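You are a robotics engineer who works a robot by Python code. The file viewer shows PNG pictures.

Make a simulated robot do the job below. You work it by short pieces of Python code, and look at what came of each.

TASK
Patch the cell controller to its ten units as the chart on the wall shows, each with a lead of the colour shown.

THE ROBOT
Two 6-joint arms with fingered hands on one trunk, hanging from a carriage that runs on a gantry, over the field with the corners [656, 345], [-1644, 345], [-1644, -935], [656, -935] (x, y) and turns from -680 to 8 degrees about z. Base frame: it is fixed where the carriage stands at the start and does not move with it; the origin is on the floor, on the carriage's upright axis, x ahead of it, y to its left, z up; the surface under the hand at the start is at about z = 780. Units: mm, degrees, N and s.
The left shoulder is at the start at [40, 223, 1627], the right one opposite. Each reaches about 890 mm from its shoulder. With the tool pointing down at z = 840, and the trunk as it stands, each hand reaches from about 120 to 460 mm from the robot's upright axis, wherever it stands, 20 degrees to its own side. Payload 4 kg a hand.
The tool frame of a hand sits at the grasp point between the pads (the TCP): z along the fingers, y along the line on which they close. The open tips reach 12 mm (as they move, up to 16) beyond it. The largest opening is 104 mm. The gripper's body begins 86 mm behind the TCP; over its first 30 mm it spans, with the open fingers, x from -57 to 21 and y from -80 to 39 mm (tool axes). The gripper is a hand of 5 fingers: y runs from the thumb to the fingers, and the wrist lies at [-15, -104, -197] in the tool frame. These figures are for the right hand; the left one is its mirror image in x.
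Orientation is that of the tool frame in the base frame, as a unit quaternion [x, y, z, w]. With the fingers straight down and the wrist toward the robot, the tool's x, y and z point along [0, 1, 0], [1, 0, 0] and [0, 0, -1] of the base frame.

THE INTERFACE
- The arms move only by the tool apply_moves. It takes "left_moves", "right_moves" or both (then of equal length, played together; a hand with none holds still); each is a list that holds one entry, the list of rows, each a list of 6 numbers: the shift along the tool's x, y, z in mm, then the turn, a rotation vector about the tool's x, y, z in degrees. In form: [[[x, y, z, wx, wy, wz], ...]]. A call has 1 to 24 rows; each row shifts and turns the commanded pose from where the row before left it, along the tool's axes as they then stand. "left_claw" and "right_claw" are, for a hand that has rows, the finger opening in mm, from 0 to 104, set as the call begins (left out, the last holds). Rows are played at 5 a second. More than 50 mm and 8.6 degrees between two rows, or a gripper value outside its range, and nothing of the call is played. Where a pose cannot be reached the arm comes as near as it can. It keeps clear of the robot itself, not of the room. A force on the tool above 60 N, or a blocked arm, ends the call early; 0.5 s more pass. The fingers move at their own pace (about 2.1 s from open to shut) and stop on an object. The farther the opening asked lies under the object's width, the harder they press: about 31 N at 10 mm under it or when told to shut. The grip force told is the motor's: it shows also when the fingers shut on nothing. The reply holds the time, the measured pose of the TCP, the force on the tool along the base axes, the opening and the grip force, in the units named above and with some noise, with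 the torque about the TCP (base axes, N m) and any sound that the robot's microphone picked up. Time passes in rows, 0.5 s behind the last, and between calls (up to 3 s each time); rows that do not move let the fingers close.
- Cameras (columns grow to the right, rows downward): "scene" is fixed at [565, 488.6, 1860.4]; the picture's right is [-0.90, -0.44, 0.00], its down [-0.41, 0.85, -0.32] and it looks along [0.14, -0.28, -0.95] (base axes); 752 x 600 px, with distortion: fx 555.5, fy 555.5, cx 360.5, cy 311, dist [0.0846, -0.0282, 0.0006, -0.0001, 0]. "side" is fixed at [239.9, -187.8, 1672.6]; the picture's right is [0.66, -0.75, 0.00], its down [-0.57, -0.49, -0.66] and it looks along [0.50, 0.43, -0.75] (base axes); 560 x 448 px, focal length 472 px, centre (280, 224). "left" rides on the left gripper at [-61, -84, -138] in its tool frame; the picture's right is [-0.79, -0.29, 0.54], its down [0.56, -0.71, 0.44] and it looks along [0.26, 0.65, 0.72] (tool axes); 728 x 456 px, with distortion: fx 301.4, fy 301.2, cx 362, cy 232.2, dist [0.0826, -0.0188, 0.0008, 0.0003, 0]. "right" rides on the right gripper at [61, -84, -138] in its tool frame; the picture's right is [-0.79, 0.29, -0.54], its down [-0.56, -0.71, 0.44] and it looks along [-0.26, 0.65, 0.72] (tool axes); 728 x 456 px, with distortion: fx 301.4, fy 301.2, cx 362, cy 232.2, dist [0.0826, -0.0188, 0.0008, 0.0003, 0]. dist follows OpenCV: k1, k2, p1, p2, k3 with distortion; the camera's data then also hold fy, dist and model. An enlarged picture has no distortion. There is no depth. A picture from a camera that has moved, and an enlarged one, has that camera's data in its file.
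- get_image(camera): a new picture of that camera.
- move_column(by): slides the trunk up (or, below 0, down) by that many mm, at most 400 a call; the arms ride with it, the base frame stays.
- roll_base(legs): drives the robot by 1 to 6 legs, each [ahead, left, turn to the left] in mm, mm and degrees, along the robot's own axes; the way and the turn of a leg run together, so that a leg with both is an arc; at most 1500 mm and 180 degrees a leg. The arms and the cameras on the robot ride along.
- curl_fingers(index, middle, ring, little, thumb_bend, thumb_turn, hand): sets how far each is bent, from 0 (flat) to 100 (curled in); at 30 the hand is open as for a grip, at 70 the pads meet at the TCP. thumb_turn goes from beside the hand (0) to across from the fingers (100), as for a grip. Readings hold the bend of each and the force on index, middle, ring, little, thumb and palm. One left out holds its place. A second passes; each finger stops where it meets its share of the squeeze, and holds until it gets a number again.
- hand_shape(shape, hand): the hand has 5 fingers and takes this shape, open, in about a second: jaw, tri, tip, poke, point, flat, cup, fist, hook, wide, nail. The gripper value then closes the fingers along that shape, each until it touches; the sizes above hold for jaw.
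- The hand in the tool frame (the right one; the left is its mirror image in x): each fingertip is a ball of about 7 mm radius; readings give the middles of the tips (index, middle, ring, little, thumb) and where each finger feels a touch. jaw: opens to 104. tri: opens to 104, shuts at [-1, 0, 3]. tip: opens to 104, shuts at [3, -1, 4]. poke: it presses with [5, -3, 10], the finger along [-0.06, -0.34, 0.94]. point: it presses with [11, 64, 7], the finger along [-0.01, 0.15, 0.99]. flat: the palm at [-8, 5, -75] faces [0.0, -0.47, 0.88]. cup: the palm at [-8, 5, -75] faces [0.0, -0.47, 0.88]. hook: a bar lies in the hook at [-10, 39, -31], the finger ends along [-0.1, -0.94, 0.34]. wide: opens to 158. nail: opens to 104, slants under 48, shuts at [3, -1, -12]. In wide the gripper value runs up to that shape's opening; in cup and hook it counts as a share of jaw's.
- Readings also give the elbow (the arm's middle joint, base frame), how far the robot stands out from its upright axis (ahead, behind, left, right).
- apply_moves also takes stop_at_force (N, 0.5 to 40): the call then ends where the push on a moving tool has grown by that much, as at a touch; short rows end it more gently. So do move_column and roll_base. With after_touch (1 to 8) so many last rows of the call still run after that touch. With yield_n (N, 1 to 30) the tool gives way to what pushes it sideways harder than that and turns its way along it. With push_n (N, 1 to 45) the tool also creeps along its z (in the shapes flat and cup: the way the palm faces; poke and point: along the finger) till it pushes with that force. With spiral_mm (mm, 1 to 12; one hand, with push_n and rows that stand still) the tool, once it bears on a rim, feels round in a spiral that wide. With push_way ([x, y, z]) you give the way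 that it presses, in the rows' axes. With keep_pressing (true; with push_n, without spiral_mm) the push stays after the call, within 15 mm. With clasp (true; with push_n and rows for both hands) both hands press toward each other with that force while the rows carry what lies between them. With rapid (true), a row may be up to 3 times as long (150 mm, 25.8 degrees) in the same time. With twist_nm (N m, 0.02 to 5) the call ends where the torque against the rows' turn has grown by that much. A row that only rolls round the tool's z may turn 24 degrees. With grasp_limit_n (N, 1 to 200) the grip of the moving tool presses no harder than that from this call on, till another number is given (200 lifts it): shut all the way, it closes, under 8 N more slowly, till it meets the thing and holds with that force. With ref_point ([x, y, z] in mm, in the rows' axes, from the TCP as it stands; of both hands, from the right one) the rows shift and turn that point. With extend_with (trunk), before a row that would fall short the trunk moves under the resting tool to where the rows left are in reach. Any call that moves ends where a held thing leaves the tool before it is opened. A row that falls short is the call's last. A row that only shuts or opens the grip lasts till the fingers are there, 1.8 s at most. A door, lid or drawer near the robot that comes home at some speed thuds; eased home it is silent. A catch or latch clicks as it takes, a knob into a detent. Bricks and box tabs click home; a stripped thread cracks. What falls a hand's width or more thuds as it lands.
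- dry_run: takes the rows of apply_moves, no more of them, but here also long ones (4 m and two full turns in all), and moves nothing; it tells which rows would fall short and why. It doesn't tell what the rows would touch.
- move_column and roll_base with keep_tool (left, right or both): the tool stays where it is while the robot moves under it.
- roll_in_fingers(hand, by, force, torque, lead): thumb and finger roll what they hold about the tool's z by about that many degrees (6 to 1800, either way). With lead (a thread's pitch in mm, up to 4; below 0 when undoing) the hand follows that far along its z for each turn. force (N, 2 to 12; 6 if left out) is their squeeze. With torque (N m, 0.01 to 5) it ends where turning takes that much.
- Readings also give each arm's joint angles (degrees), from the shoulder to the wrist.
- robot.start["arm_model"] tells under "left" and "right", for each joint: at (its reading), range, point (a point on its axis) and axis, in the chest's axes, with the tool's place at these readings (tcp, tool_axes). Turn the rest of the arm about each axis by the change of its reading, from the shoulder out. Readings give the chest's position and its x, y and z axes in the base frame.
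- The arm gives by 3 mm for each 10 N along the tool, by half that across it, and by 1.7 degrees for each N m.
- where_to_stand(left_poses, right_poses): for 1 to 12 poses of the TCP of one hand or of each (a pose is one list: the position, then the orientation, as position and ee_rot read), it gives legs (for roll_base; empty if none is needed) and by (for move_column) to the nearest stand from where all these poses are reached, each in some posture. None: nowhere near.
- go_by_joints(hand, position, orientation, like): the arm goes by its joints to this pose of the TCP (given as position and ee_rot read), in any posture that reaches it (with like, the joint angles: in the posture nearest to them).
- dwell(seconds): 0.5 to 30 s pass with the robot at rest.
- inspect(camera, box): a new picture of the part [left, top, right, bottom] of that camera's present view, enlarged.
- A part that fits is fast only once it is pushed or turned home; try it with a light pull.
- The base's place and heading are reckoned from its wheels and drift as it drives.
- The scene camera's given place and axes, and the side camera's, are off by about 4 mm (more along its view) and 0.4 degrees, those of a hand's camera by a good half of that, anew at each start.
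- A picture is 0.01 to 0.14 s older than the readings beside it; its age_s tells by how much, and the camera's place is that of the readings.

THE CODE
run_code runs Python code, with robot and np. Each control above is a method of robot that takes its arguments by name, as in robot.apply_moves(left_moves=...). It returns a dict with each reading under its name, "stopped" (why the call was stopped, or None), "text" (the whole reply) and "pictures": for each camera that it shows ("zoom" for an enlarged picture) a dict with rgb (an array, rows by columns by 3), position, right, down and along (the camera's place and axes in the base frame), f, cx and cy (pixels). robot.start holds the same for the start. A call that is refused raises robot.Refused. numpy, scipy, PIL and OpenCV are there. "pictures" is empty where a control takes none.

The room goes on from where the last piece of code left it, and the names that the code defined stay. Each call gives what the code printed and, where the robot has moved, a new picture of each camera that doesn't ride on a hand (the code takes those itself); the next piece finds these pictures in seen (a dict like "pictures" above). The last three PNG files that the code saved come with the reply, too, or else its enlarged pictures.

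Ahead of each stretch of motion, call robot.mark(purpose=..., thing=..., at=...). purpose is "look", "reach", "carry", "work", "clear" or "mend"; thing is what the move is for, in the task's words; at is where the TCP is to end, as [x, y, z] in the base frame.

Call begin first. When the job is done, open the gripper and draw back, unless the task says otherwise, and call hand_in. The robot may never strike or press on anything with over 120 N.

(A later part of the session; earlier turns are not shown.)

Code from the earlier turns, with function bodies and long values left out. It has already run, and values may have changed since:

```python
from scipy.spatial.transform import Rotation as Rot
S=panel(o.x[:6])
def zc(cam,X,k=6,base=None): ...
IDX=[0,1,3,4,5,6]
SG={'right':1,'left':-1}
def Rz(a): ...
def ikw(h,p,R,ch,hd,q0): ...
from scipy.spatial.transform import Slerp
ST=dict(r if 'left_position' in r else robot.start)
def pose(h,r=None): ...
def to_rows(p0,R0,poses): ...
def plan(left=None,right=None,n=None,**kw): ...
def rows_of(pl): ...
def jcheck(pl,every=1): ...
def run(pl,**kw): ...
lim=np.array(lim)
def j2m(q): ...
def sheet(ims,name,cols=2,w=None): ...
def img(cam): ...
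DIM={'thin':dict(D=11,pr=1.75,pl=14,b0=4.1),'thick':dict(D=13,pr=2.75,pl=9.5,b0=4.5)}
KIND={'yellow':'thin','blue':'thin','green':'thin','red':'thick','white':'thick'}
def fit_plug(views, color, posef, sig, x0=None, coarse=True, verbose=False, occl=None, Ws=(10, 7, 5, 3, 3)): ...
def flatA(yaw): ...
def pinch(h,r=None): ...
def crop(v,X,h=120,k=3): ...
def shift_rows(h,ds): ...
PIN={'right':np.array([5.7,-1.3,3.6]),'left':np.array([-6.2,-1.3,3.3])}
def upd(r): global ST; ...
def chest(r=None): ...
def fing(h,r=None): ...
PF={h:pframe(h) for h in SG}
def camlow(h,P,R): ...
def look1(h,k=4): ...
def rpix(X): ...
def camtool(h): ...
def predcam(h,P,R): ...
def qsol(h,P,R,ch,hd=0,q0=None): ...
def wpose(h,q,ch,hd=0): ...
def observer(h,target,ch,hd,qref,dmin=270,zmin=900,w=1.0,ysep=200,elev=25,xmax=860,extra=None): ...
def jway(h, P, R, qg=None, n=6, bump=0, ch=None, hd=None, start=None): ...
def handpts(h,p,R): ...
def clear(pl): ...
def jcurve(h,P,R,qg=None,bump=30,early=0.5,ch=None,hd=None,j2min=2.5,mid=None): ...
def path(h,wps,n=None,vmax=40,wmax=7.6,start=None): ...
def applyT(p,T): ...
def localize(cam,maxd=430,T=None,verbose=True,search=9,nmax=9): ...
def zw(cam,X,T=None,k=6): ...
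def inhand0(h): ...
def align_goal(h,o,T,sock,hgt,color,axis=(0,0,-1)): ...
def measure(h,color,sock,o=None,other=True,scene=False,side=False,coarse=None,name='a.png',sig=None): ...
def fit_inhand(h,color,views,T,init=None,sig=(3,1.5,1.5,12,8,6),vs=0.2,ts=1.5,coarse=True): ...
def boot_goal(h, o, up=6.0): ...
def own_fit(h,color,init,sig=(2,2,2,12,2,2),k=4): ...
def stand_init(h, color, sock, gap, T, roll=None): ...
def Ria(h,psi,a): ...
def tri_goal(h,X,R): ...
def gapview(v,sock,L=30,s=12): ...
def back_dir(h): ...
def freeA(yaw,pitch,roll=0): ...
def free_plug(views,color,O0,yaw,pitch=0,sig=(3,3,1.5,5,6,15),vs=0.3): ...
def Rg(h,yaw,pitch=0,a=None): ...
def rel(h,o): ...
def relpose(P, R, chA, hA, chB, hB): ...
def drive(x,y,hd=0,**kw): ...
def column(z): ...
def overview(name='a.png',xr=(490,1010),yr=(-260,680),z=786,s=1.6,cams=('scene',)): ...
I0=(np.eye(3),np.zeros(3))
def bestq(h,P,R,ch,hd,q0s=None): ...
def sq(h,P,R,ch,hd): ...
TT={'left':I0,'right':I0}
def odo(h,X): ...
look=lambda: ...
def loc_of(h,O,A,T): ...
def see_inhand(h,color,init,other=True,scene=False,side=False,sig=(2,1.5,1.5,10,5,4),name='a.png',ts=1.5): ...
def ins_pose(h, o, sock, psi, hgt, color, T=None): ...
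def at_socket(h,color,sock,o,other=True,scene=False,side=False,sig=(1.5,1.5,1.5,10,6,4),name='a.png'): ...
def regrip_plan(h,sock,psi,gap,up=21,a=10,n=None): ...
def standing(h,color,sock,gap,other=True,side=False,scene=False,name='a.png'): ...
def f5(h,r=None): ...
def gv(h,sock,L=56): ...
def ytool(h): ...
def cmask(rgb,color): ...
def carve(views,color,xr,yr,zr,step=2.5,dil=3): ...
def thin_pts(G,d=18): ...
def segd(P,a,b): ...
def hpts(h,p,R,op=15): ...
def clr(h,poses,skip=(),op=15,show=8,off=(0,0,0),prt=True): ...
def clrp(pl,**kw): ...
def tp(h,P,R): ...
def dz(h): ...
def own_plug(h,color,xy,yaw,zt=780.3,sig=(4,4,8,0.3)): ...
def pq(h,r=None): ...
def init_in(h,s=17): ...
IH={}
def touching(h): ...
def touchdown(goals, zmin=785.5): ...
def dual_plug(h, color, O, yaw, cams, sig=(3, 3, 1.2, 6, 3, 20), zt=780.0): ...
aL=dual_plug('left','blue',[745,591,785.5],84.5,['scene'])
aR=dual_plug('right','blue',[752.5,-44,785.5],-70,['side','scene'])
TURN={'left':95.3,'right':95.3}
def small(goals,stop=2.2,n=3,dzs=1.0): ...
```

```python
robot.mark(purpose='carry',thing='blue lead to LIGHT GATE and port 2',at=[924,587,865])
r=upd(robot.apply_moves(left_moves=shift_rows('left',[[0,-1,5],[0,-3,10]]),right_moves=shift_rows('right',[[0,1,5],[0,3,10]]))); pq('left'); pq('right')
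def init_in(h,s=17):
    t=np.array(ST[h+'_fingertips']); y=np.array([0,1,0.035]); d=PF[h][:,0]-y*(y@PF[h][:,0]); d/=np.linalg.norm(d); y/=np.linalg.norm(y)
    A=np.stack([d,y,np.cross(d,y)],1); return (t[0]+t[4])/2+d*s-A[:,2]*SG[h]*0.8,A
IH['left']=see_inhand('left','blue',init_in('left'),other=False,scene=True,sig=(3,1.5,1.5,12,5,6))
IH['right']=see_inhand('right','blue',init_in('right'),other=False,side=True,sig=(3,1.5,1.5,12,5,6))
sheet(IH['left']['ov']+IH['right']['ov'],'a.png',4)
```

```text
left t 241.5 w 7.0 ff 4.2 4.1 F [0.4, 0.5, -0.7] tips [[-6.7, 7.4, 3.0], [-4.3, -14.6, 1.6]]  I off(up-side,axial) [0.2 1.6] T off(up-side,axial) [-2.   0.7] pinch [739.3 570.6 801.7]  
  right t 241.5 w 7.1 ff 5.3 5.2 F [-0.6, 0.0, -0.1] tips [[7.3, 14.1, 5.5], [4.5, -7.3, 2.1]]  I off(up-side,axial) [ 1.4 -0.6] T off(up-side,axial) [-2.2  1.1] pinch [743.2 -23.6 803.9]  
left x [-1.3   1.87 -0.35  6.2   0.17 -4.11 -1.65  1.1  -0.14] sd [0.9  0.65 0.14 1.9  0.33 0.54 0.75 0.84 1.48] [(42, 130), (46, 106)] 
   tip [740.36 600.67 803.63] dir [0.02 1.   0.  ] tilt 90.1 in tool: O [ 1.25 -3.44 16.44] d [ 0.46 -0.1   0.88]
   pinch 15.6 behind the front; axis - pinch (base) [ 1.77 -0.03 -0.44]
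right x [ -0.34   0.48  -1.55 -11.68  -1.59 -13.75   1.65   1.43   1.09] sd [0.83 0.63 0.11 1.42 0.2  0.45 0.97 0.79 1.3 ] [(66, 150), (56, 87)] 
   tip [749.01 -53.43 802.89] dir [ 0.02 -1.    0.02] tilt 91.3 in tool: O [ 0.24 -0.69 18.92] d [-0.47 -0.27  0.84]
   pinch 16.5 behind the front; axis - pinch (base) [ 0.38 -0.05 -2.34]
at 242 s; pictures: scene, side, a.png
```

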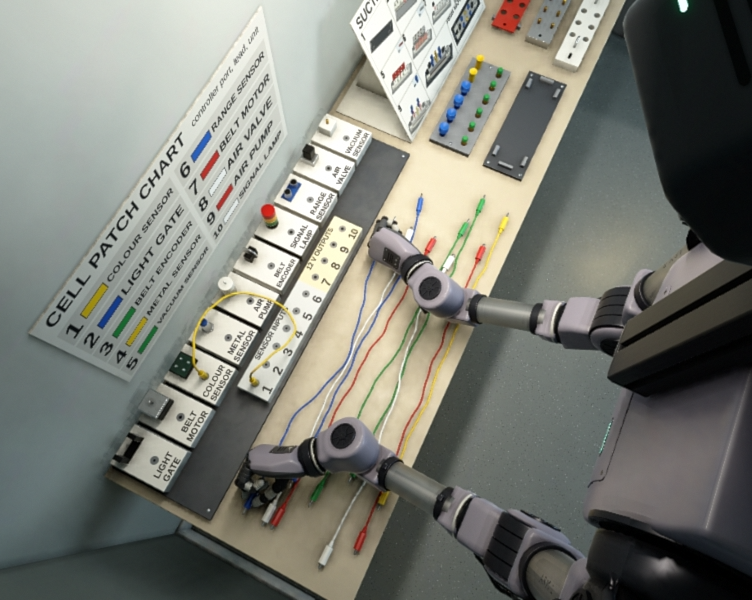

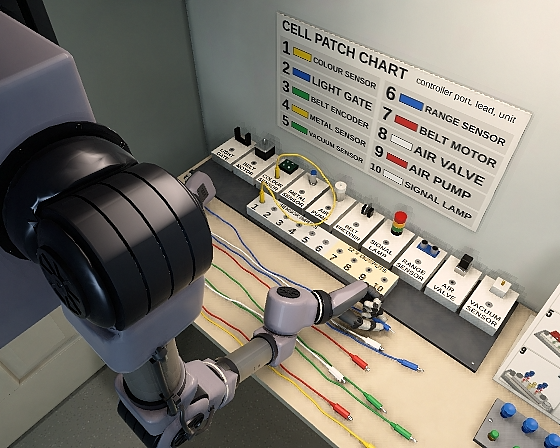

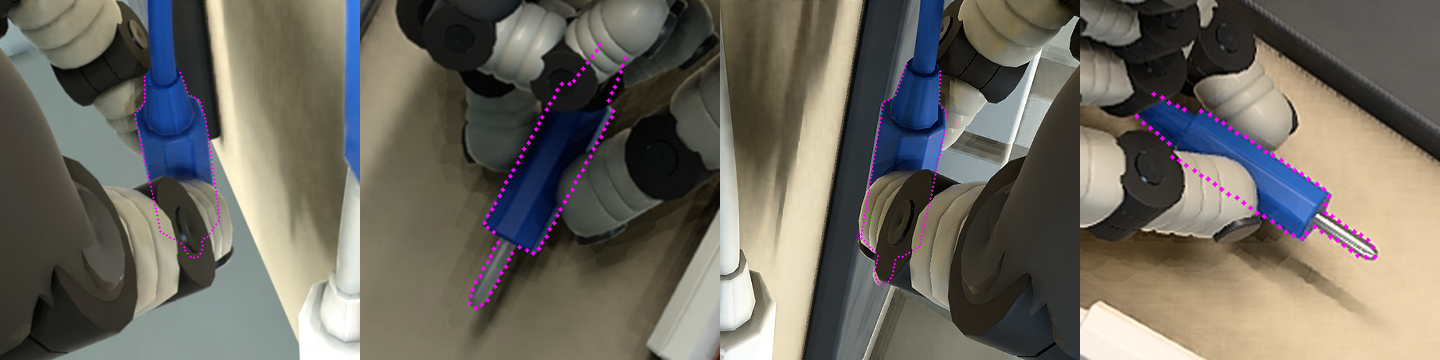

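```python
chB=np.array([415,343,1392.]); chA,hA=chest()
Pl,Rl=ins_pose('left',IH['left'],'LIGHT GATE',50,40,'blue',T=I0); print(Pl,sq('left',Pl,Rl,chB,0))
Pr0,Rr0=ins_pose('right',IH['right'],'p2',100,40,'blue',T=I0); print(Pr0,sq('right',Pr0,Rr0,(175,341,1392),7.5))
qref,_,_=bestq('right',[750,220,925],Rr0,chB,0); print(qref)
Pr,Rr,qr=observer('right',S['LIGHT GATE']+[0,0,25],chB,0,qref,dmin=440,zmin=925,ysep=330,xmax=770,elev=22)
gl=relpose(Pl,Rl,chB,0,chA,hA); gr=relpose(Pr,Rr,chB,0,chA,hA); ql,_,_=bestq('left',*gl,chA,hA)
pl=plan(left=jcurve('left',*gl,ql,bump=25,early=0.8,mid=-15),right=jcurve('right',*gr,qr,bump=25,early=0.8,mid=-10)); jcheck(pl); clrp(pl,show=30); clear(pl)
def plugpath(pl,h,step=2):
    O,A=IH[h]['loc']; print(h,np.array([np.r_[p+R@(O+A[:,0]*14),R@A[:,0]*10] for p,R in pl[h][::step]]).round(0).astype(int).tolist())
plugpath(pl,'left'); plugpath(pl,'right')
```

```text
[924.84 587.06 891.42] [ -5  -6  99 -17 -45  52] e0 j6
[828.24 345.9  891.29] [ 23  -8  67  28 -40 -11] e0 j4
[-29.21  -2.94   0.   128.61  38.41 -54.63 -16.13]
observer right [-26.  -7. 124.  43. -54. -18.] pinch [770. 257. 925.] cam [ 656.  203. 1041.] wrist [ 685.  136. 1013.] uv [183. 198.] dist 507 pin dir [ 0.23  0.2  -0.95] cost 0.3
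  left 16 rows; end q [ -5.  -6.  99. -17. -45.  52.] margin 15 err 0.0 min|q6| 43 max step 6
  right 16 rows; end q [-26.  -7. 124.  43. -54. -18.] margin 16 err 0.0 min|q6| 34 max step 11
   left clear: L3l/ttip 10 @0, table/ttip 21 @0, L5l/tIP 29 @0, plate/iDIP 29 @0
   right clear: L3r/ttip 15 @0, ctrl/iPIP 23 @0, table/ttip 25 @0
  left lowest 801 lowest over panel 882 max x 829 y 379..634
  right lowest 806 lowest over panel 9999 max x 773 y -94..194
  hands apart 236; pinch distance max 666
left [[739, 604, 808, 0, 10, 0], [739, 617, 826, -1, 10, -2], [741, 622, 838, -2, 9, -4], [746, 618, 847, -2, 8, -6], [755, 606, 853, -2, 7, -7], [767, 586, 856, -1, 5, -9], [783, 558, 859, -1, 3, -10], [800, 524, 862, 0, 1, -10]]
right [[743, -62, 810, 0, -10, 0], [722, -87, 834, -2, -10, -2], [704, -90, 851, -2, -9, -4], [690, -68, 863, -2, -7, -7], [679, -23, 872, -2, -5, -8], [671, 37, 880, -1, -3, -9], [664, 105, 887, 0, -1, -10], [657, 175, 895, 0, 1, -10]]
at 242 s; pictures: none, as the robot has not moved
```

```python
def ccurve(h,P,R,qg=None,bump=25,early=0.8,mid=0,j2min=2.0,ch=None,hd=None,ypow=1.0,rpow=1.0,zfun=None):
    # turn as the joints would, but let the pinch go straight (with a rise), moved outward only where the shoulder needs it
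    c0,h0=chest(); ch=c0 if ch is None else ch; hd=h0 if hd is None else hd
    P0_,R0=pinch(h),pose(h)[1]; P=np.array(P,float)
    q0,_,_=ikw(h,P0_-R0@PIN[h],R0,ch,hd,ST[h+'_joint angles']); q1,e,m=ikw(h,P-R@PIN[h],R,ch,hd,qg if qg is not None else q0)
    if e>0.5 or j2m(q1)<1: print('!! end pose',h,'err %.1f j2m %.1f'%(e,j2m(q1)))
    out=[]; q=q0; side=Rz(hd)[:,1]*-SG[h]
    for t in np.linspace(0,1,21)[1:-1]:
        Rq=wpose(h,q0+(q1-q0)*t**rpow,ch,hd)[1]; X=P0_+(P-P0_)*np.array([t,t**ypow,t])+np.array([mid*np.sin(np.pi*t),0,bump*np.sin(np.pi*t**early)])
        if zfun: X[2]=zfun(t)
        lim_=min(j2min,j2m(q0)+12*t,j2m(q1)+12*(1-t))
        for it in range(6):
            q,e,m=ikw(h,X-Rq@PIN[h],Rq,ch,hd,q0+(q1-q0)*t**rpow)
            if j2m(q)>=lim_-0.1: break
            X=X+side*(lim_-j2m(q))*9
        out.append((X,Rq))
    return out+[(P,R)]
pl=plan(left=ccurve('left',*gl,ql,bump=25,mid=-15),right=ccurve('right',*gr,qr,bump=25,mid=-10),n=17); jcheck(pl); clrp(pl,show=30); clear(pl); plugpath(pl,'left'); plugpath(pl,'right')
print(max(np.linalg.norm(r_[3:]) for h in pl for r_ in rows_of(pl)[h+'_moves'][0]))
```

```text
left 17 rows; end q [ -5.  -6.  99. -17. -45.  52.] margin 14 err 0.0 min|q6| 44 max step 7
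  right 17 rows; end q [-26.  -7. 124.  43. -54. -18.] margin 14 err 0.0 min|q6| 35 max step 16
   left clear: L3l/ttip 11 @0, table/ttip 22 @0, plate/iDIP 29 @0
   right clear: L3r/ttip 19 @0, ctrl/iPIP 23 @0, table/ttip 26 @0
  left lowest 802 lowest over panel 881 max x 829 y 372..631
  right lowest 806 lowest over panel 9999 max x 773 y -110..194
  hands apart 211; pinch distance max 676
left [[739, 597, 808, 0, 10, 0], [739, 605, 826, -1, 10, -2], [740, 614, 839, -2, 9, -4], [745, 614, 847, -2, 8, -6], [752, 604, 853, -2, 7, -7], [763, 584, 856, -2, 5, -8], [776, 553, 859, -1, 3, -9], [792, 524, 861, -1, 1, -10], [805, 514, 863, 0, 0, -10]]
right [[743, -43, 810, 0, -10, 0], [720, -79, 835, -2, -10, -2], [700, -107, 852, -3, -9, -4], [685, -72, 864, -3, -7, -6], [673, -38, 873, -3, -5, -8], [665, -7, 880, -3, -3, -9], [660, 45, 886, -2, -1, -10], [657, 129, 892, -1, 0, -10], [655, 192, 897, 0, 1, -10]]
7.4838561415348135
at 242 s; pictures: none, as the robot has not moved
```

```python
def scurve(h,P,R,bump=25,early=0.8,mid=0,j2min=2.0,ch=None,hd=None,ypow=1.0,rpow=1.0,zfun=None,start=None,q0=None):
    c0,h0=chest(); ch=c0 if ch is None else ch; hd=h0 if hd is None else hd
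    P0_,R0=start or (pinch(h),pose(h)[1]); P=np.array(P,float); sl=Slerp([0,1],Rot.from_matrix(np.array([R0,R])))
    q,_,_=ikw(h,P0_-R0@PIN[h],R0,ch,hd,ST[h+'_joint angles'] if q0 is None else q0); j0=j2m(q); out=[]; side=Rz(hd)[:,1]*-SG[h]
    for t in np.linspace(0,1,21)[1:-1]:
        Rq=sl(t**rpow).as_matrix(); X=P0_+(P-P0_)*np.array([t,t**ypow,t])+np.array([mid*np.sin(np.pi*t),0,bump*np.sin(np.pi*t**early)])
        if zfun: X[2]=zfun(t)
        lim_=min(j2min,j0+12*t)
        for it in range(8):
            q2,e,m=ikw(h,X-Rq@PIN[h],Rq,ch,hd,q)
            if j2m(q2)>=lim_-0.1: break
            X=X+side*(lim_-j2m(q2))*7
        q=q2; out.append((X,Rq))
    return out+[(P,R)]
def jfull(pl):
    ch,hd=chest()
    for h,ps in pl.items():
        q=np.array(ST[h+'_joint angles']); js=[]; me=0; m6=999; dq=0
        for p,R in ps:
            q2,e,m=ikw(h,p,R,ch,hd,q); dq=max(dq,np.abs(q2-q).max()); q=q2; js.append(j2m(q)); me=max(me,e); m6=min(m6,abs(q[5]))
        rw=np.array(to_rows(*pose(h),ps)); print(' ',h,len(ps),'rows; end q',q[IDX].round(0),'j2 margin %.1f err %.1f min|q6| %.0f max joint step %.0f'%(min(js),me,m6,dq),'row max %.0f mm %.1f deg'%(np.linalg.norm(rw[:,:3],axis=1).max(),np.linalg.norm(rw[:,3:],axis=1).max()))
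pl=plan(left=scurve('left',*gl,bump=25,mid=-10),right=scurve('right',*gr,bump=25,mid=10),n=17); jfull(pl); clrp(pl,show=30); clear(pl); plugpath(pl,'left'); plugpath(pl,'right')
print(lim.round(1).tolist())
```

```text
left 17 rows; end q [ -5.  -6.  99. -17. -45.  52.] j2 margin 2.0 err 0.0 min|q6| 40 max joint step 8 row max 13 mm 6.0 deg
  right 17 rows; end q [-26.  -7. 124.  43. -54. -18.] j2 margin 2.0 err 0.0 min|q6| 26 max joint step 21 row max 27 mm 6.2 deg
   left clear: L3l/ttip 11 @0, table/ttip 22 @0, plate/iDIP 29 @0
   right clear: L3r/ttip 19 @0, ctrl/iPIP 22 @0, table/ttip 25 @0
  left lowest 802 lowest over panel 879 max x 829 y 375..612
  right lowest 805 lowest over panel 9999 max x 774 y -61..194
  hands apart 226; pinch distance max 610
left [[740, 598, 808, 0, 10, 0], [743, 599, 826, -1, 10, -2], [747, 602, 838, -1, 9, -4], [752, 595, 847, -1, 8, -6], [760, 582, 852, -1, 7, -7], [770, 561, 856, -1, 5, -9], [781, 537, 858, -1, 3, -9], [794, 524, 861, 0, 1, -10], [805, 514, 863, 0, 0, -10]]
right [[747, -46, 809, 0, -10, 0], [739, -43, 830, 0, -10, -2], [731, -54, 845, 0, -9, -4], [721, -41, 858, 1, -8, -6], [710, -6, 868, 1, -6, -8], [697, 43, 876, 0, -4, -9], [683, 99, 883, 0, -2, -10], [667, 157, 891, 0, 0, -10], [655, 192, 897, 0, 1, -10]]
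[[-45.0, -8.9], [-20.0, -10.8], [0.0, -11.8], [10.0, -11.3], [15.0, -11.3], [20.0, -11.8], [25.0, -13.6], [30.0, -15.5], [35.0, -17.4], [40.0, -19.2], [45.0, -20.7]]
at 242 s; pictures: none, as the robot has not moved
```

```python
def bootd(pl):
    b={h:np.array([p+R@(IH[h]['loc'][0]-IH[h]['loc'][1][:,0]*40) for p,R in pl[h]]) for h in pl}; d=np.linalg.norm(b['left']-b['right'],axis=1); print('  boot to boot',d.round(0).astype(int).tolist()); return d.max()
pl=plan(left=scurve('left',*gl,bump=22,mid=0,j2min=1.0),right=scurve('right',*gr,bump=22,mid=25,j2min=1.0),n=18); jfull(pl); clrp(pl,show=20); m=bootd(pl)
R_=rows_of(pl); d_=robot.dry_run(**R_)['text'][:200]; print(d_)
if m<552 and d_.startswith('every'):
    r=run(pl); pq('left'); pq('right')
sheet([img('left'),img('right')],'a.png',2,w=560)
```

```text
left 18 rows; end q [ -5.  -6.  99. -17. -45.  52.] j2 margin 0.9 err 0.0 min|q6| 41 max joint step 7 row max 12 mm 5.7 deg
  right 18 rows; end q [-26.  -7. 124.  43. -54. -18.] j2 margin 1.0 err 0.0 min|q6| 27 max joint step 20 row max 25 mm 5.8 deg
   left clear: L3l/ttip 11 @0
   right clear: L3r/ttip 19 @0
  boot to boot [537, 520, 517, 527, 534, 537, 531, 520, 505, 487, 466, 443, 424, 406, 388, 373, 366, 364]
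every row is in reach
left fingertips at the last pose, as now bent (base frame): [[814.0, 520.0, 893.0], [771.0, 533.0, 928.0], [764.0, 550.0, 930.0], [751.0, 562.0, 928.0], [796.0, 507.0, 892.0]]
ri
  left t 245.7 w 7.0 ff 4.2 4.1 F [0.5, -0.6, -0.7] tips [[-6.7, 7.4, 3.0], [-4.3, -14.6, 1.6]]  I off(up-side,axial) [0.7 1.6] T off(up-side,axial) [-1.2  0.5] pinch [807.  514.3 893. ]  
  right t 245.7 w 6.6 ff 5.2 5.2 F [0.1, 0.0, 0.4] tips [[7.3, 14.1, 5.5], [4.5, -7.3, 2.1]]  I off(up-side,axial) [-0.1 -1.7] T off(up-side,axial) [-1.5  1.3] pinch [648.4 184.  924. ]
at 246 s; pictures: scene, side, a.png
```

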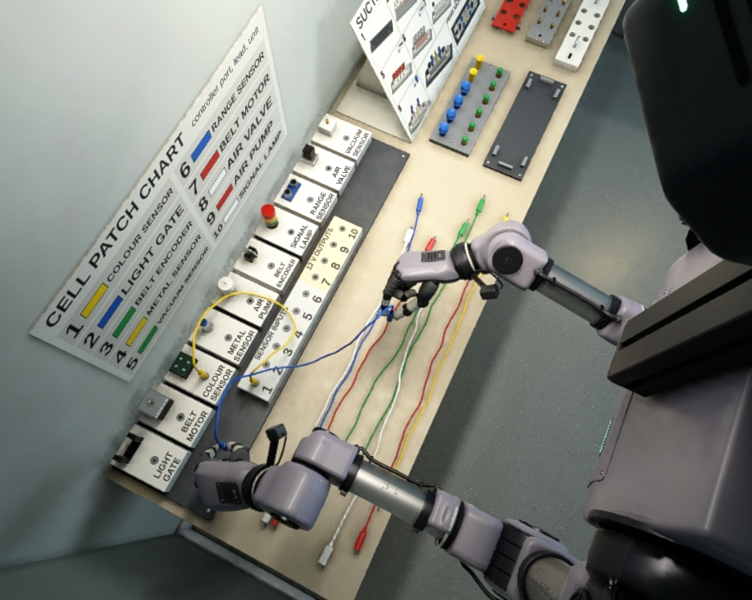

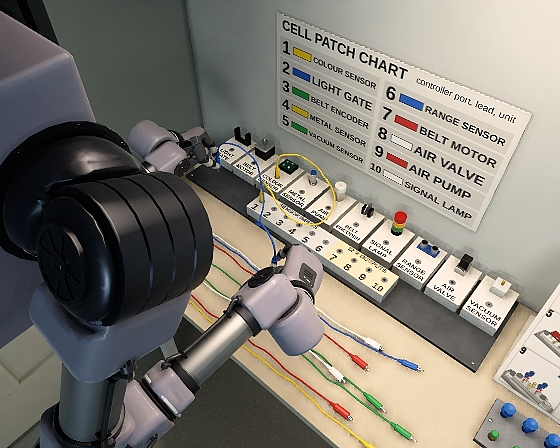

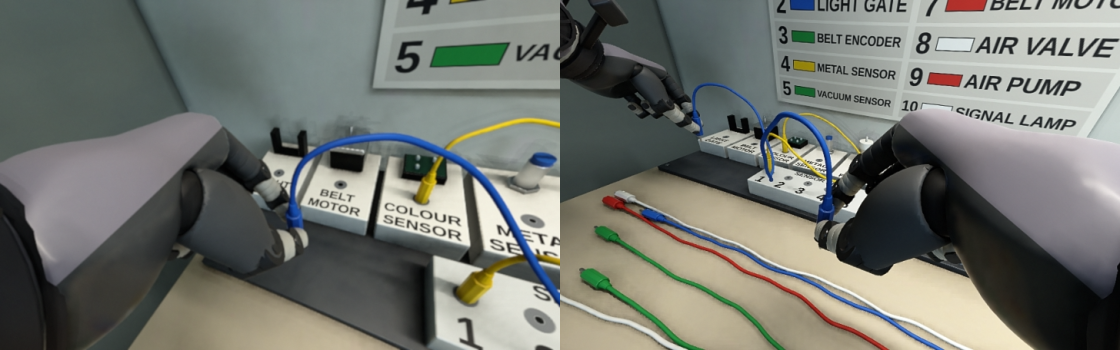

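```python
TT['right']=localize('right',T=TT['right']) or TT['right']; TT['left']=localize('left',T=TT['left']) or TT['left']
C=np.array([800,380,880.]); vs=[zc('scene',C,3),zc('side',C,3.5),zw('right',C,TT['right'],2.5),zw('left',C,TT['left'],1.5)]
G=carve(vs[:3],'blue',(620,950),(150,560),(800,1020),dil=3); print(thin_pts(G,25).round(0).astype(int).tolist())
sheet(vs,'a.png',2,w=600)
```

```text
right 4 marks, residual med 0.05 max 0.11 panel-odom at pinch [-0.22  0.88  0.08] rot [0.25 0.18 0.09]
left 11 marks, residual med 0.04 max 0.17 panel-odom at pinch [ 0.43 -0.67  1.83] rot [0.02 0.04 0.05]
[[655, 188, 947], [654, 195, 987], [665, 226, 990], [671, 201, 918], [675, 249, 972], [682, 210, 898], [688, 267, 946], [704, 281, 920], [722, 294, 895], [742, 310, 875], [765, 329, 861], [793, 347, 864], [812, 366, 883], [807, 509, 910], [812, 511, 881], [811, 505, 943], [820, 381, 907], [820, 481, 963], [830, 381, 868], [833, 401, 929], [832, 448, 959], [842, 401, 896], [840, 425, 942], [850, 418, 915], [859, 417, 872], [868, 427, 843], [877, 433, 810]]
at 247 s; pictures: a.png
```

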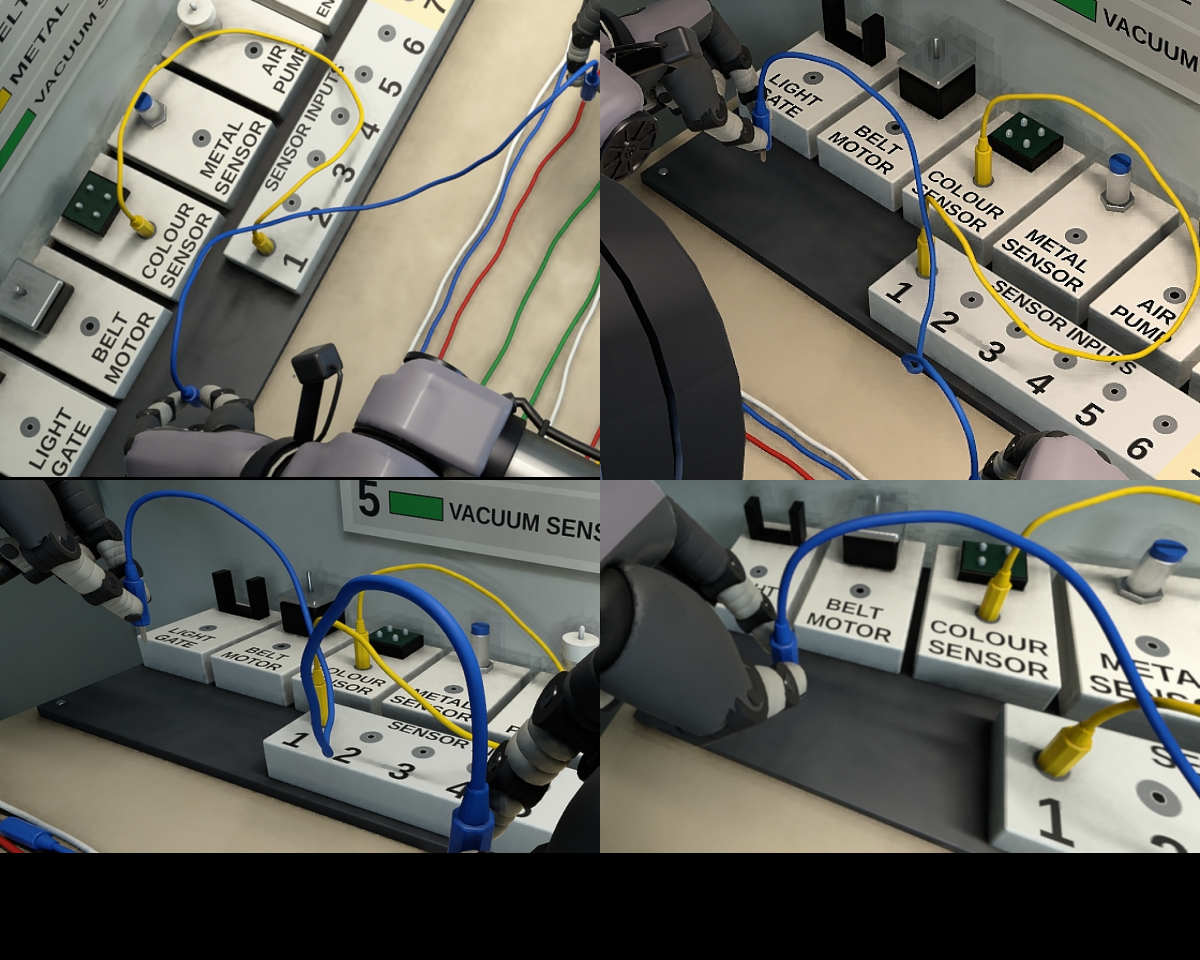

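```python
Pr,Rr,qr=observer('right',S['LIGHT GATE']+[0,0,25],chB,0,qr,dmin=480,zmin=990,ysep=340,xmax=770,elev=28)
gr=relpose(Pr,Rr,chB,0,*chest())
pl=plan(left=[(pinch('left')+[0,0,28],pose('left')[1])],right=[gr],n=5); jfull(pl); bootd(pl)
r=run(pl); r=drive(415,343,0); print(chest()); pq('left'); pq('right')
for h in ('left','right'): TT[h]=localize(h,T=I0) or I0
IH['left']=at_socket('left','blue','LIGHT GATE',IH['left'],scene=True,sig=(1.5,1.5,1.5,10,8,5))
```

```text
observer right [-29.  -7. 135.  43. -54. -15.] pinch [770. 247. 990.] cam [ 643.  194. 1092.] wrist [ 673.  127. 1066.] uv [177. 255.] dist 542 pin dir [ 0.34  0.21 -0.92] cost 0.3
  left 5 rows; end q [ -5.  -6. 104. -16. -50.  49.] j2 margin 5.3 err 0.0 min|q6| 46 max joint step 1 row max 7 mm 0.0 deg
  right 5 rows; end q [-29.  -7. 135.  43. -54. -15.] j2 margin 3.2 err 0.0 min|q6| 54 max joint step 3 row max 17 mm 1.6 deg
  boot to boot [367, 371, 374, 378, 380]
(array([ 417.8,  341.9, 1392.4]), 0.017188733338262707)
  left t 250.2 w 7.0 ff 4.1 4.2 F [0.4, 0.0, -0.3] tips [[-6.7, 7.4, 3.0], [-4.3, -14.6, 1.6]]  I off(up-side,axial) [0.4 1.2] T off(up-side,axial) [-2.8  0.2] pinch [927.7 586.  921.4]  
  right t 250.2 w 6.5 ff 5.2 5.3 F [-0.5, -0.3, 0.1] tips [[7.3, 14.1, 5.5], [4.5, -7.3, 2.1]]  I off(up-side,axial) [-0.1 -1.9] T off(up-side,axial) [-2.4  0.7] pinch [771.  247.3 989.8]  
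left 5 marks, residual med 0.07 max 0.16 panel-odom at pinch [-0.11 -1.88  0.87] rot [-0.01 -0.05  0.01]
right 22 marks, residual med 0.05 max 0.14 panel-odom at pinch [1.04 0.92 0.43] rot [ 0.09 -0.04  0.09]
left 5 marks, residual med 0.02 max 0.04 panel-odom at pinch [-0.42 -2.12  1.56] rot [-0.03 -0.06 -0.08]
right 25 marks, residual med 0.04 max 0.29 panel-odom at pinch [1.08 0.89 0.41] rot [ 0.07 -0.04  0.07]
left x [ 1.09  0.93  1.3  -3.76  3.74  0.03  0.41 -0.19  0.2 ] sd [0.49 0.41 0.06 2.13 0.2  0.53 0.37 0.26 0.48] [(49, 127), (82, 115), (16, 48)] 
   tip [927.28 584.99 892.96] dir [-0.04  0.06 -1.  ] tilt 3.9 in tool: O [ 1.5  -2.65 17.6 ] d [ 0.51 -0.09  0.85]
   pinch 16.6 behind the front; axis - pinch (base) [ 3.13  0.2  -0.1 ]
   tip - socket [ 3.27 -2.15 70.77]
at 251 s; pictures: scene, side, a.png
```

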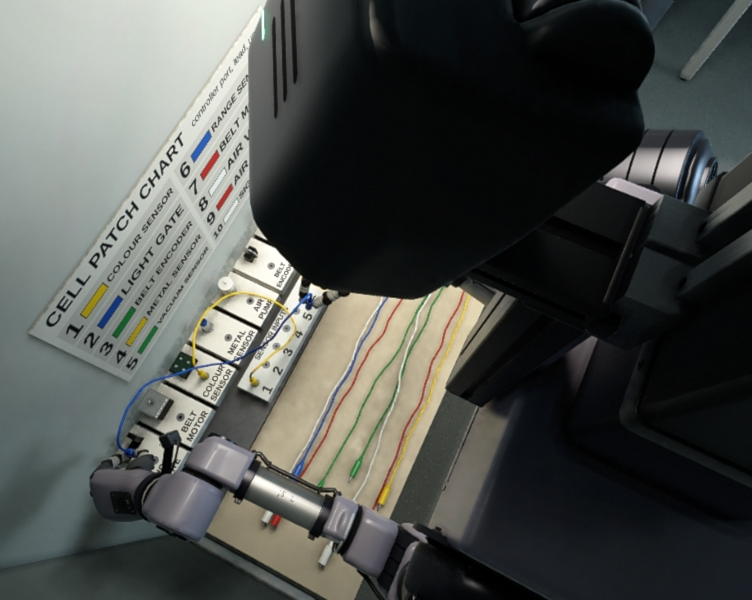

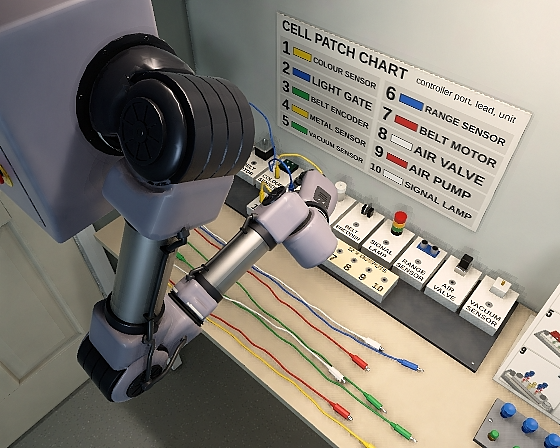

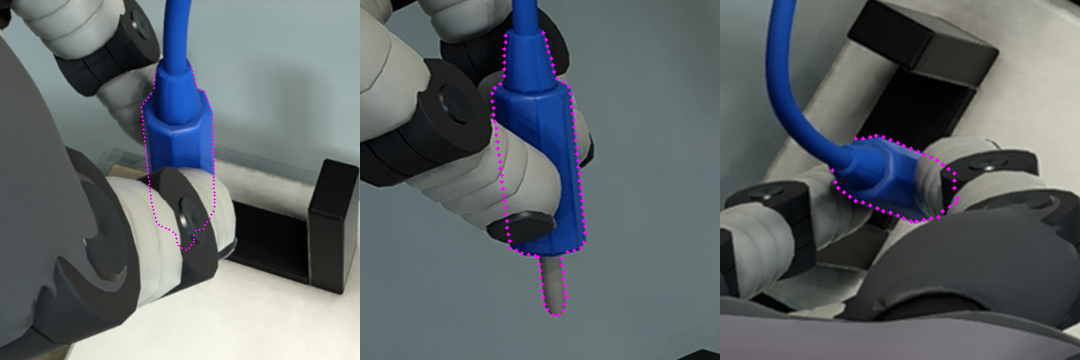

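```python
def lower_to(h,color,sock,hgt=4,n=None,**kw):
    o=IH[h]; P_,R_=align_goal(h,o,o['T'],sock,hgt,color); P0_=pinch(h); dzz=P0_[2]-P_[2]
    wps=[(P_+[0,0,min(0.35*dzz,14)],R_),(P_,R_)] if dzz>12 else [(P_,R_)]
    pl=plan(**{h:wps},n=n or int(np.clip(dzz/13+2.5,3,9))); clr(h,pl[h],op=11,show=6); r=run(pl); pq(h); print('   tracking',(pinch(h)-P_).round(1))
    IH[h]=at_socket(h,color,sock,o,sig=(1,1,1,5,3,2),**kw); return IH[h]['tip']-S[sock]
e=lower_to('left','blue','LIGHT GATE',4.5,scene=False)
```

```text
left clear: dev/iDIP 5 @6
  left t 252.4 w 7.0 ff 4.2 4.2 F [0.0, -0.3, -0.7] tips [[-6.7, 7.4, 3.0], [-4.3, -14.6, 1.6]]  I off(up-side,axial) [0.4 1.4] T off(up-side,axial) [-1.5  0.1] pinch [922.  591.1 856.5]  
   tracking [-1.3  1.2  1.3]
left 4 marks, residual med 0.02 max 0.04 panel-odom at pinch [ 1.47 -2.02  2.37] rot [ 0.   -0.09 -0.07]
right 25 marks, residual med 0.04 max 0.28 panel-odom at pinch [1.08 0.9  0.39] rot [ 0.07 -0.04  0.07]
left x [ 1.37 -0.87  0.01  4.13  0.21  0.4  -0.19  0.05 -0.16] sd [0.56 0.47 0.12 2.03 0.2  0.65 0.42 0.57 0.47] [(36, 124), (66, 104)] 
   tip [923.27 588.42 827.09] dir [ 0.    0.01 -1.  ] tilt 0.5 in tool: O [ 2.25 -3.51 18.65] d [ 0.52 -0.09  0.85]
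   pinch 17.9 behind the front; axis - pinch (base) [ 2.44 -0.33 -0.  ]
   tip - socket [-0.74  1.28  4.9 ]
at 253 s; pictures: scene, side, a.png
```

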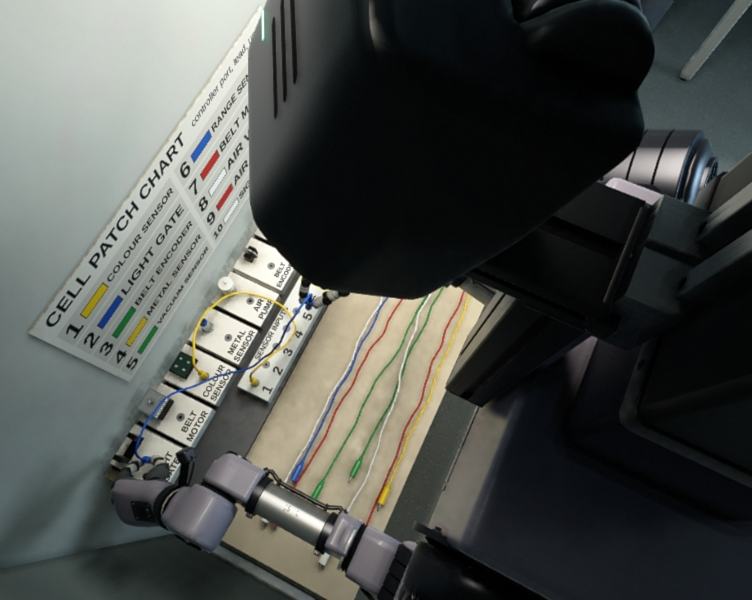

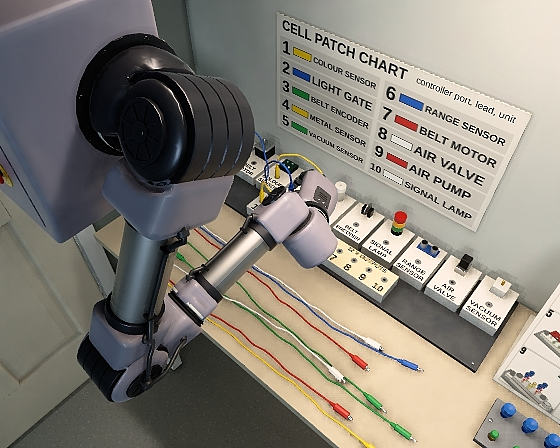

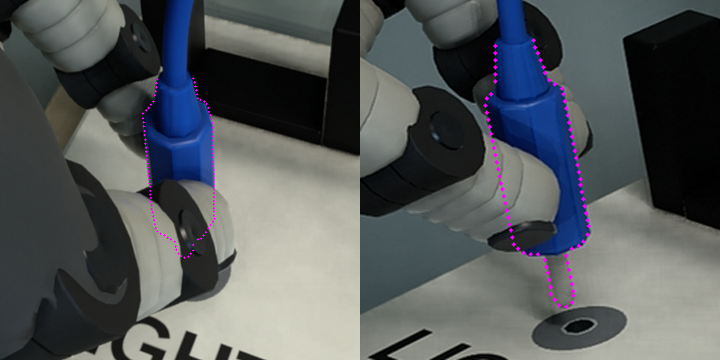

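```python
def feed(h,color,sock,e,depth=None,stop=3.5,**kw):
    depth=depth or (7.5 if KIND[color]=='thin' else 5.5)
    robot.mark(purpose='work',thing='%s plug into %s'%(color,sock),at=[float(v) for v in pinch(h)-[e[0],e[1],e[2]+depth]])
    z0=pinch(h); tot=e[2]+depth; d1=max(e[2]-2.2,0.3); rest=tot-d1
    rows=[[-e[0],-e[1],-d1*0.6],[0,0,-d1*0.4]]+[[0,0,-rest/4]]*4
    r=upd(robot.apply_moves(**{h+'_moves':shift_rows(h,rows)},stop_at_force=stop)); pq(h); print('   moved',(pinch(h)-z0).round(1))
    IH[h]=at_socket(h,color,sock,IH[h],sig=(3,1,1,5,4,3),**kw); return IH[h]['tip']-S[sock]
e=feed('left','blue','LIGHT GATE',e)
```

```text
left t 254.6 w 6.9 ff 4.6 4.4 F [1.1, 0.5, 0.6] tips [[-6.7, 7.4, 3.0], [-6.4, -14.2, 2.4]]  I off(up-side,axial) [0.2 0.9] T off(up-side,axial) [0.3 1. ] pinch [922.8 588.8 844.9] stopped in row 6 (left hand): the force on the tool changed by as much as was asked; the commanded pose now lies on the row's line, as far along as the tool got 
   moved [  0.8  -2.3 -11.6]
left 3 marks, residual med 0.02 max 0.02 panel-odom at pinch [ 1.51 -2.76  1.09] rot [-0.   -0.06 -0.07]
right 26 marks, residual med 0.05 max 0.29 panel-odom at pinch [1.19 0.88 0.41] rot [ 0.08 -0.03  0.09]
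left x [-2.99  0.92 -1.05 -2.79  1.74  0.68  0.11  0.07  0.27] sd [0.69 0.57 0.13 2.62 0.21 0.57 0.43 0.59 0.51] [(35, 124), (65, 101)] 
   tip [924.44 587.8  817.66] dir [-0.01  0.04 -1.  ] tilt 2.5 in tool: O [ 1.95 -1.93 15.47] d [ 0.54 -0.07  0.84]
   pinch 15.2 behind the front; axis - pinch (base) [1.79 1.83 0.07]
   tip - socket [ 0.43  0.66 -4.53]
at 255 s; pictures: scene, side, a.png
```

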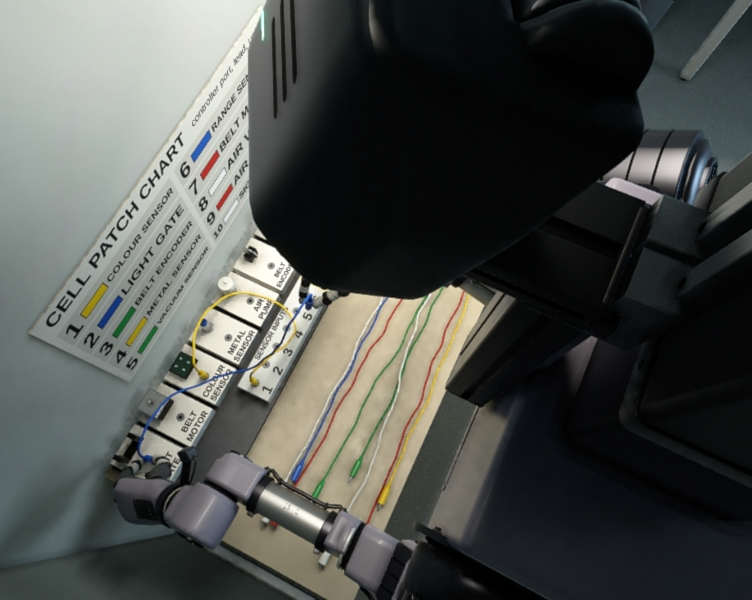

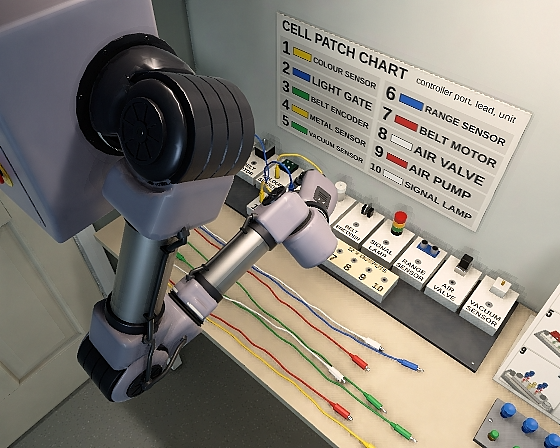

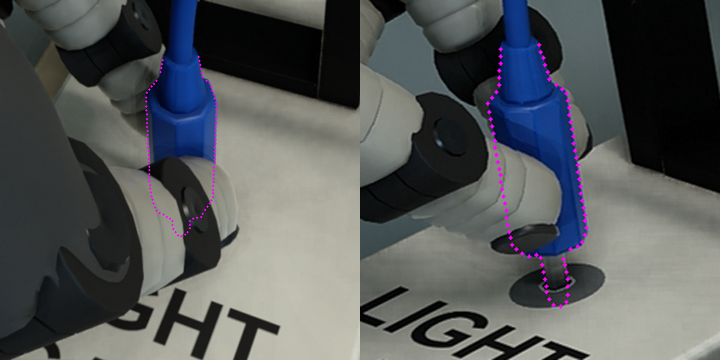

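```python
r=upd(robot.curl_fingers(hand='left',index=71,thumb_bend=68.5,thumb_turn=95.3)); pq('left')
F=np.array(r['left_force']); F[2]=0
r=upd(robot.apply_moves(left_moves=shift_rows('left',[F*0.6+[0,0,-1],[0,0,-2],[0,0,-2],[0,0,-1.5]]),stop_at_force=6)); pq('left')
IH['left']=at_socket('left','blue','LIGHT GATE',IH['left'],sig=(3,1,1,5,4,3)); pq('right')
```

```text
left t 255.6 w 6.6 ff 5.4 4.6 F [0.3, -0.2, 1.6] tips [[-6.1, 3.1, 2.1], [-5.9, -17.9, 5.9]]  I off(up-side,axial) [-0.4  0.6] T off(up-side,axial) [ 2.  -0.2] pinch [922.8 588.7 844.8]  
  left t 256.9 w 7.3 ff 0.1 0.9 F [-0.5, 0.0, 0.6] tips [[-6.4, 9.7, 4.3], [-5.3, -13.1, 5.0]]  T off(up-side,axial) [0.4 0.9] pinch [923.7 588.4 838.2]  
left 5 marks, residual med 0.03 max 0.04 panel-odom at pinch [ 2.14 -1.76  1.92] rot [ 0.07 -0.05 -0.09]
right 26 marks, residual med 0.11 max 0.31 panel-odom at pinch [0.89 0.5  0.29] rot [ 0.17 -0.15  0.17]
left x [-1.54 -2.26  0.93 -9.41  4.15  6.72 -1.11  1.09  0.47] sd [0.82 0.58 0.17 2.09 0.37 0.75 0.5  0.61 0.62] [(58, 113), (18, 94)] 
   tip [925.09 591.16 813.9 ] dir [ 0.05  0.17 -0.98] tilt 10.1 in tool: O [ 1.29 -2.06 13.85] d [0.59 0.05 0.81]
   pinch 11.6 behind the front; axis - pinch (base) [-0.93 -0.39 -0.11]
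   tip - socket [ 1.08  4.01 -8.29]
  right t 256.9 w 6.6 ff 5.1 5.4 F [0.0, 0.6, -0.4] tips [[7.3, 14.1, 5.5], [4.5, -7.3, 2.1]]  I off(up-side,axial) [-0.7 -0.4] T off(up-side,axial) [-1.8  1.2] pinch [770.8 247.5 989.9]
at 258 s; pictures: scene, side, a.png
```

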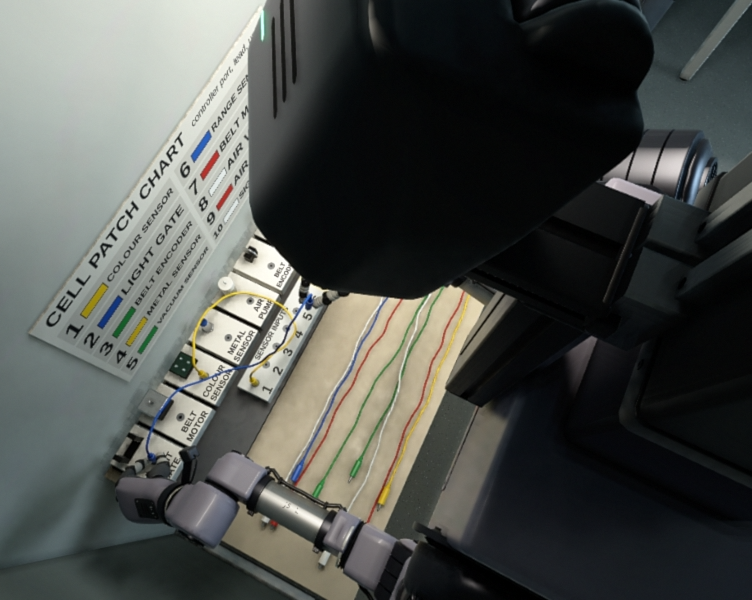

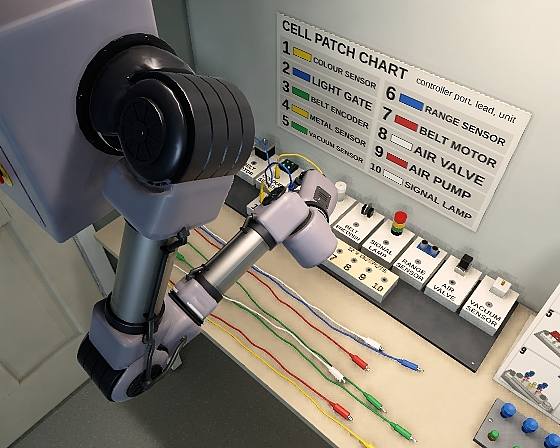

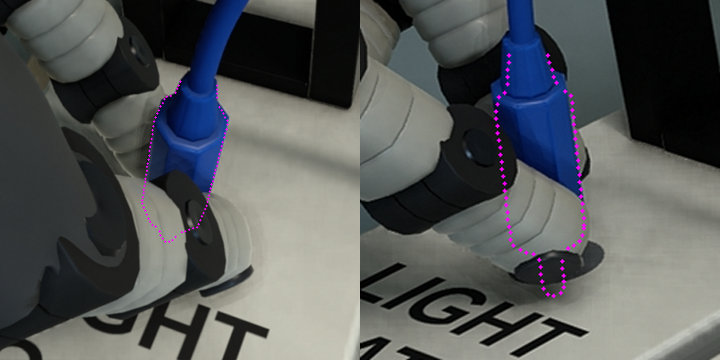

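```python
def stand_fit(color,sock,views,gap0,tilt0=(0,0),roll0=0,sig=(3,6,6,15,0.4,0.4),vs=0.4):
    # plug with its pin in the socket: gap, tilt about x and y, roll
    nv=len(views); A0=np.array([[0,0,-1.],[1,0,0],[0,-1,0]]).T
    def pf(x):
        A=Rot.from_rotvec(np.radians([-(tilt0[1]+x[2]),tilt0[0]+x[1],0])).as_matrix()@Rz(roll0+x[3])@A0
        return S[sock]+[x[4],x[5],-2]-A[:,0]*(gap0+x[0]+2),A
    def f(x,i):
        O,A=pf(x)
        if i>0: O=O+views[i]['right']*x[4+2*i]+views[i]['down']*x[5+2*i]
        return O,A
    o=fit_plug(views,color,f,list(sig)+[vs]*(2*(nv-1))); o['O'],o['A']=pf(o['x']); o['gap']=gap0+o['x'][0]; o['tilt']=np.array(tilt0)+o['x'][1:3]; o['roll']=roll0+o['x'][3]
    print('  ',sock,'gap %.1f lean (x,y) %s roll %.0f'%(o['gap'],o['tilt'].round(1),o['roll']),'sd',o['sd'][:3],o['q']); return o
C=S['LIGHT GATE']+[0,0,28]
vs=[zw('left',C,TT['left'],4),zw('right',C,TT['right'],6),zw('scene',C)]
o=stand_fit('blue','LIGHT GATE',vs,7,(-2,-6),50); sheet(o['ov'],'a.png',3); sheet(vs[:2],'b.png',2,w=600); print(ST['left_bend'])
```

```text
LIGHT GATE gap 10.4 lean (x,y) [-4.9 -8.5] roll 49 sd [0.51 0.48 0.49] [(25, 111), (37, 93), (12, 41)]
[67.0, 93.0, 95.0, 96.0, 70.0, 98.0]
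at 258 s; pictures: a.png, b.png
```

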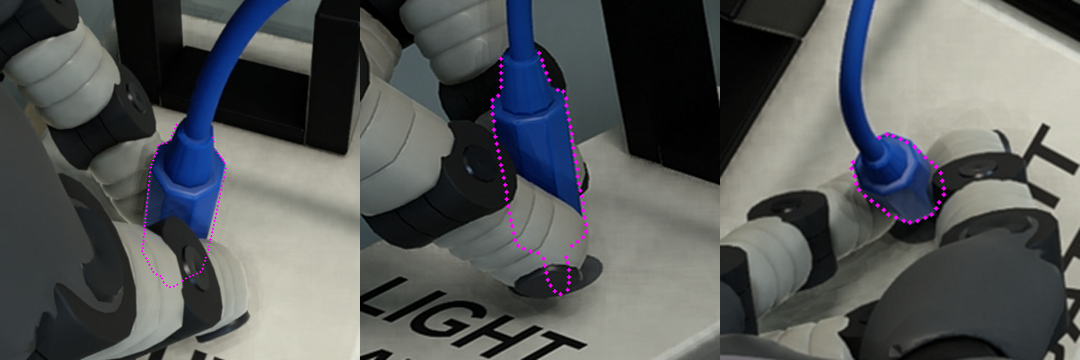

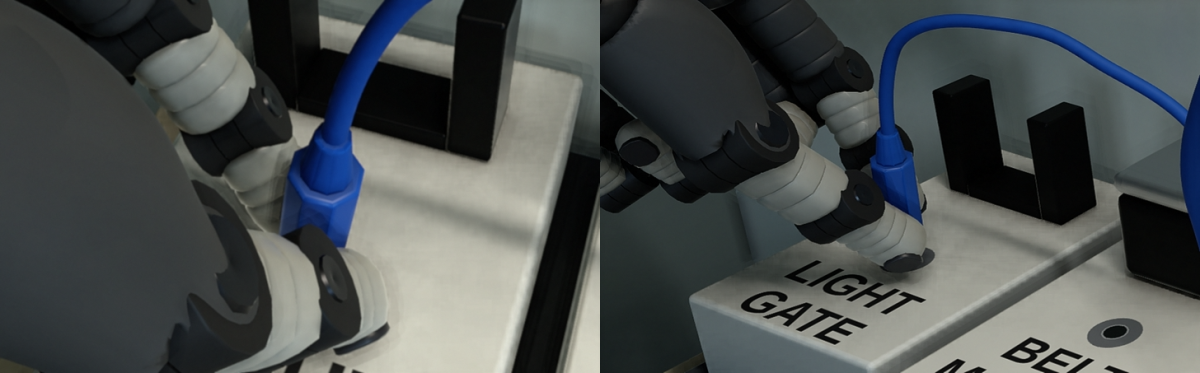

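```python
TRI={'left':np.array([2.2,-0.5,3.5]),'right':np.array([-2.2,-0.5,3.5])}
def regrip(h,color,sock,psi,gap,lean=(0,0),up=22,a=1,claw=24,n=None):
    T=TT[h]; off=np.r_[np.tan(np.radians(lean))*(gap+up+2),0]; X=T[0].T@(S[sock]+off+[0,0,gap+up]-T[1]); R1=T[0].T@Ria(h,psi,a); p0,R0=pose(h); l0=R0.T@(X-p0); l1=TRI[h]
    ang=np.degrees(Rot.from_matrix(R0.T@R1).magnitude()); n=n or max(int(np.ceil(ang/6.0)),3)
    sl=Slerp([0,1],Rot.from_matrix(np.array([R0,R1]))); out=[]
    for f in (0.0,0.4,0.8):
        l=l0.copy(); l[1]+=(l1[1]-l0[1])*f*0.6; out.append((X-R0@l,R0))
    w=np.ones(n); w[0]=w[-1]=0.6; ys=l[1]
    for t in np.cumsum(w)/w.sum():
        t=min(t,1); R=sl(t).as_matrix(); l=l0+(l1-l0)*t; l[1]=ys+(l1[1]-ys)*min(1,2*t); out.append((X-R@l,R))
    pl={h:out}; jfull(pl); clr(h,out,op=20,show=6,skip=(sock,))
    robot.mark(purpose='work',thing='press %s plug home in %s'%(color,sock),at=[float(v) for v in out[-1][0]])
    r=run(pl,**{h+'_claw':claw}); f5(h); return look_stand(h,color,sock,gap,lean,up)
def look_stand(h,color,sock,gap,lean=(0,0),up=22,cams=(),roll=None,name='a.png'):
    oh_='right' if h=='left' else 'left'; TT[h]=localize(h,T=TT[h],verbose=False) or TT[h]; TT[oh_]=localize(oh_,T=TT[oh_],verbose=False) or TT[oh_]
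    C=S[sock]+[0,0,gap+18]; vs=[zw(h,C,TT[h],4),zw(oh_,C-[0,0,6],TT[oh_],6)]+[zw(c,C) for c in cams]; vs=[v for v in vs if v is not None]
    y=pose(h)[1][:,1]; o=stand_fit(color,sock,vs,gap,lean,np.degrees(np.arctan2(y[1],y[0])) if roll is None else roll,sig=(2,4,4,15,0.4,0.4)); o['views']=vs
    p,R=pose(h); X=odo(h,o['O']-o['A'][:,0]*up); o['d']=X-(p+R@TRI[h]); print('   plug axis - grip centre',o['d'].round(1),'in tool',(R.T@o['d']).round(1))
    sheet(o['ov']+[gapview(vs[1],sock,L=48,s=6)] if len(vs)>1 else o['ov'],name,4); return o
o=regrip('left','blue','LIGHT GATE',50,10.4,(-4.9,-8.5))
```

```text
left 8 rows; end q [  4. -13.  83. -42. -59.  50.] j2 margin -1.9 err 0.0 min|q6| 32 max joint step 7 row max 6 mm 7.1 deg
   left clear: dev/iDIP -6 @7
  left t 260.9 w 24.5 ff [0.1, 0.0, 0.0, 0.1, 0.0, 0.0] F [-0.2, 0.0, 0.2] grip pt [916.2 585.5 849.7] []
   LIGHT GATE gap 11.1 lean (x,y) [ 2.7 -7.4] roll 49 sd [0.51 0.29 0.34] [(66, 107), (61, 99)]
   plug axis - grip centre [ 8.2 -0.2  3.4] in tool [-5.8  6.3 -2.3]
at 261 s; pictures: scene, side, a.png
```

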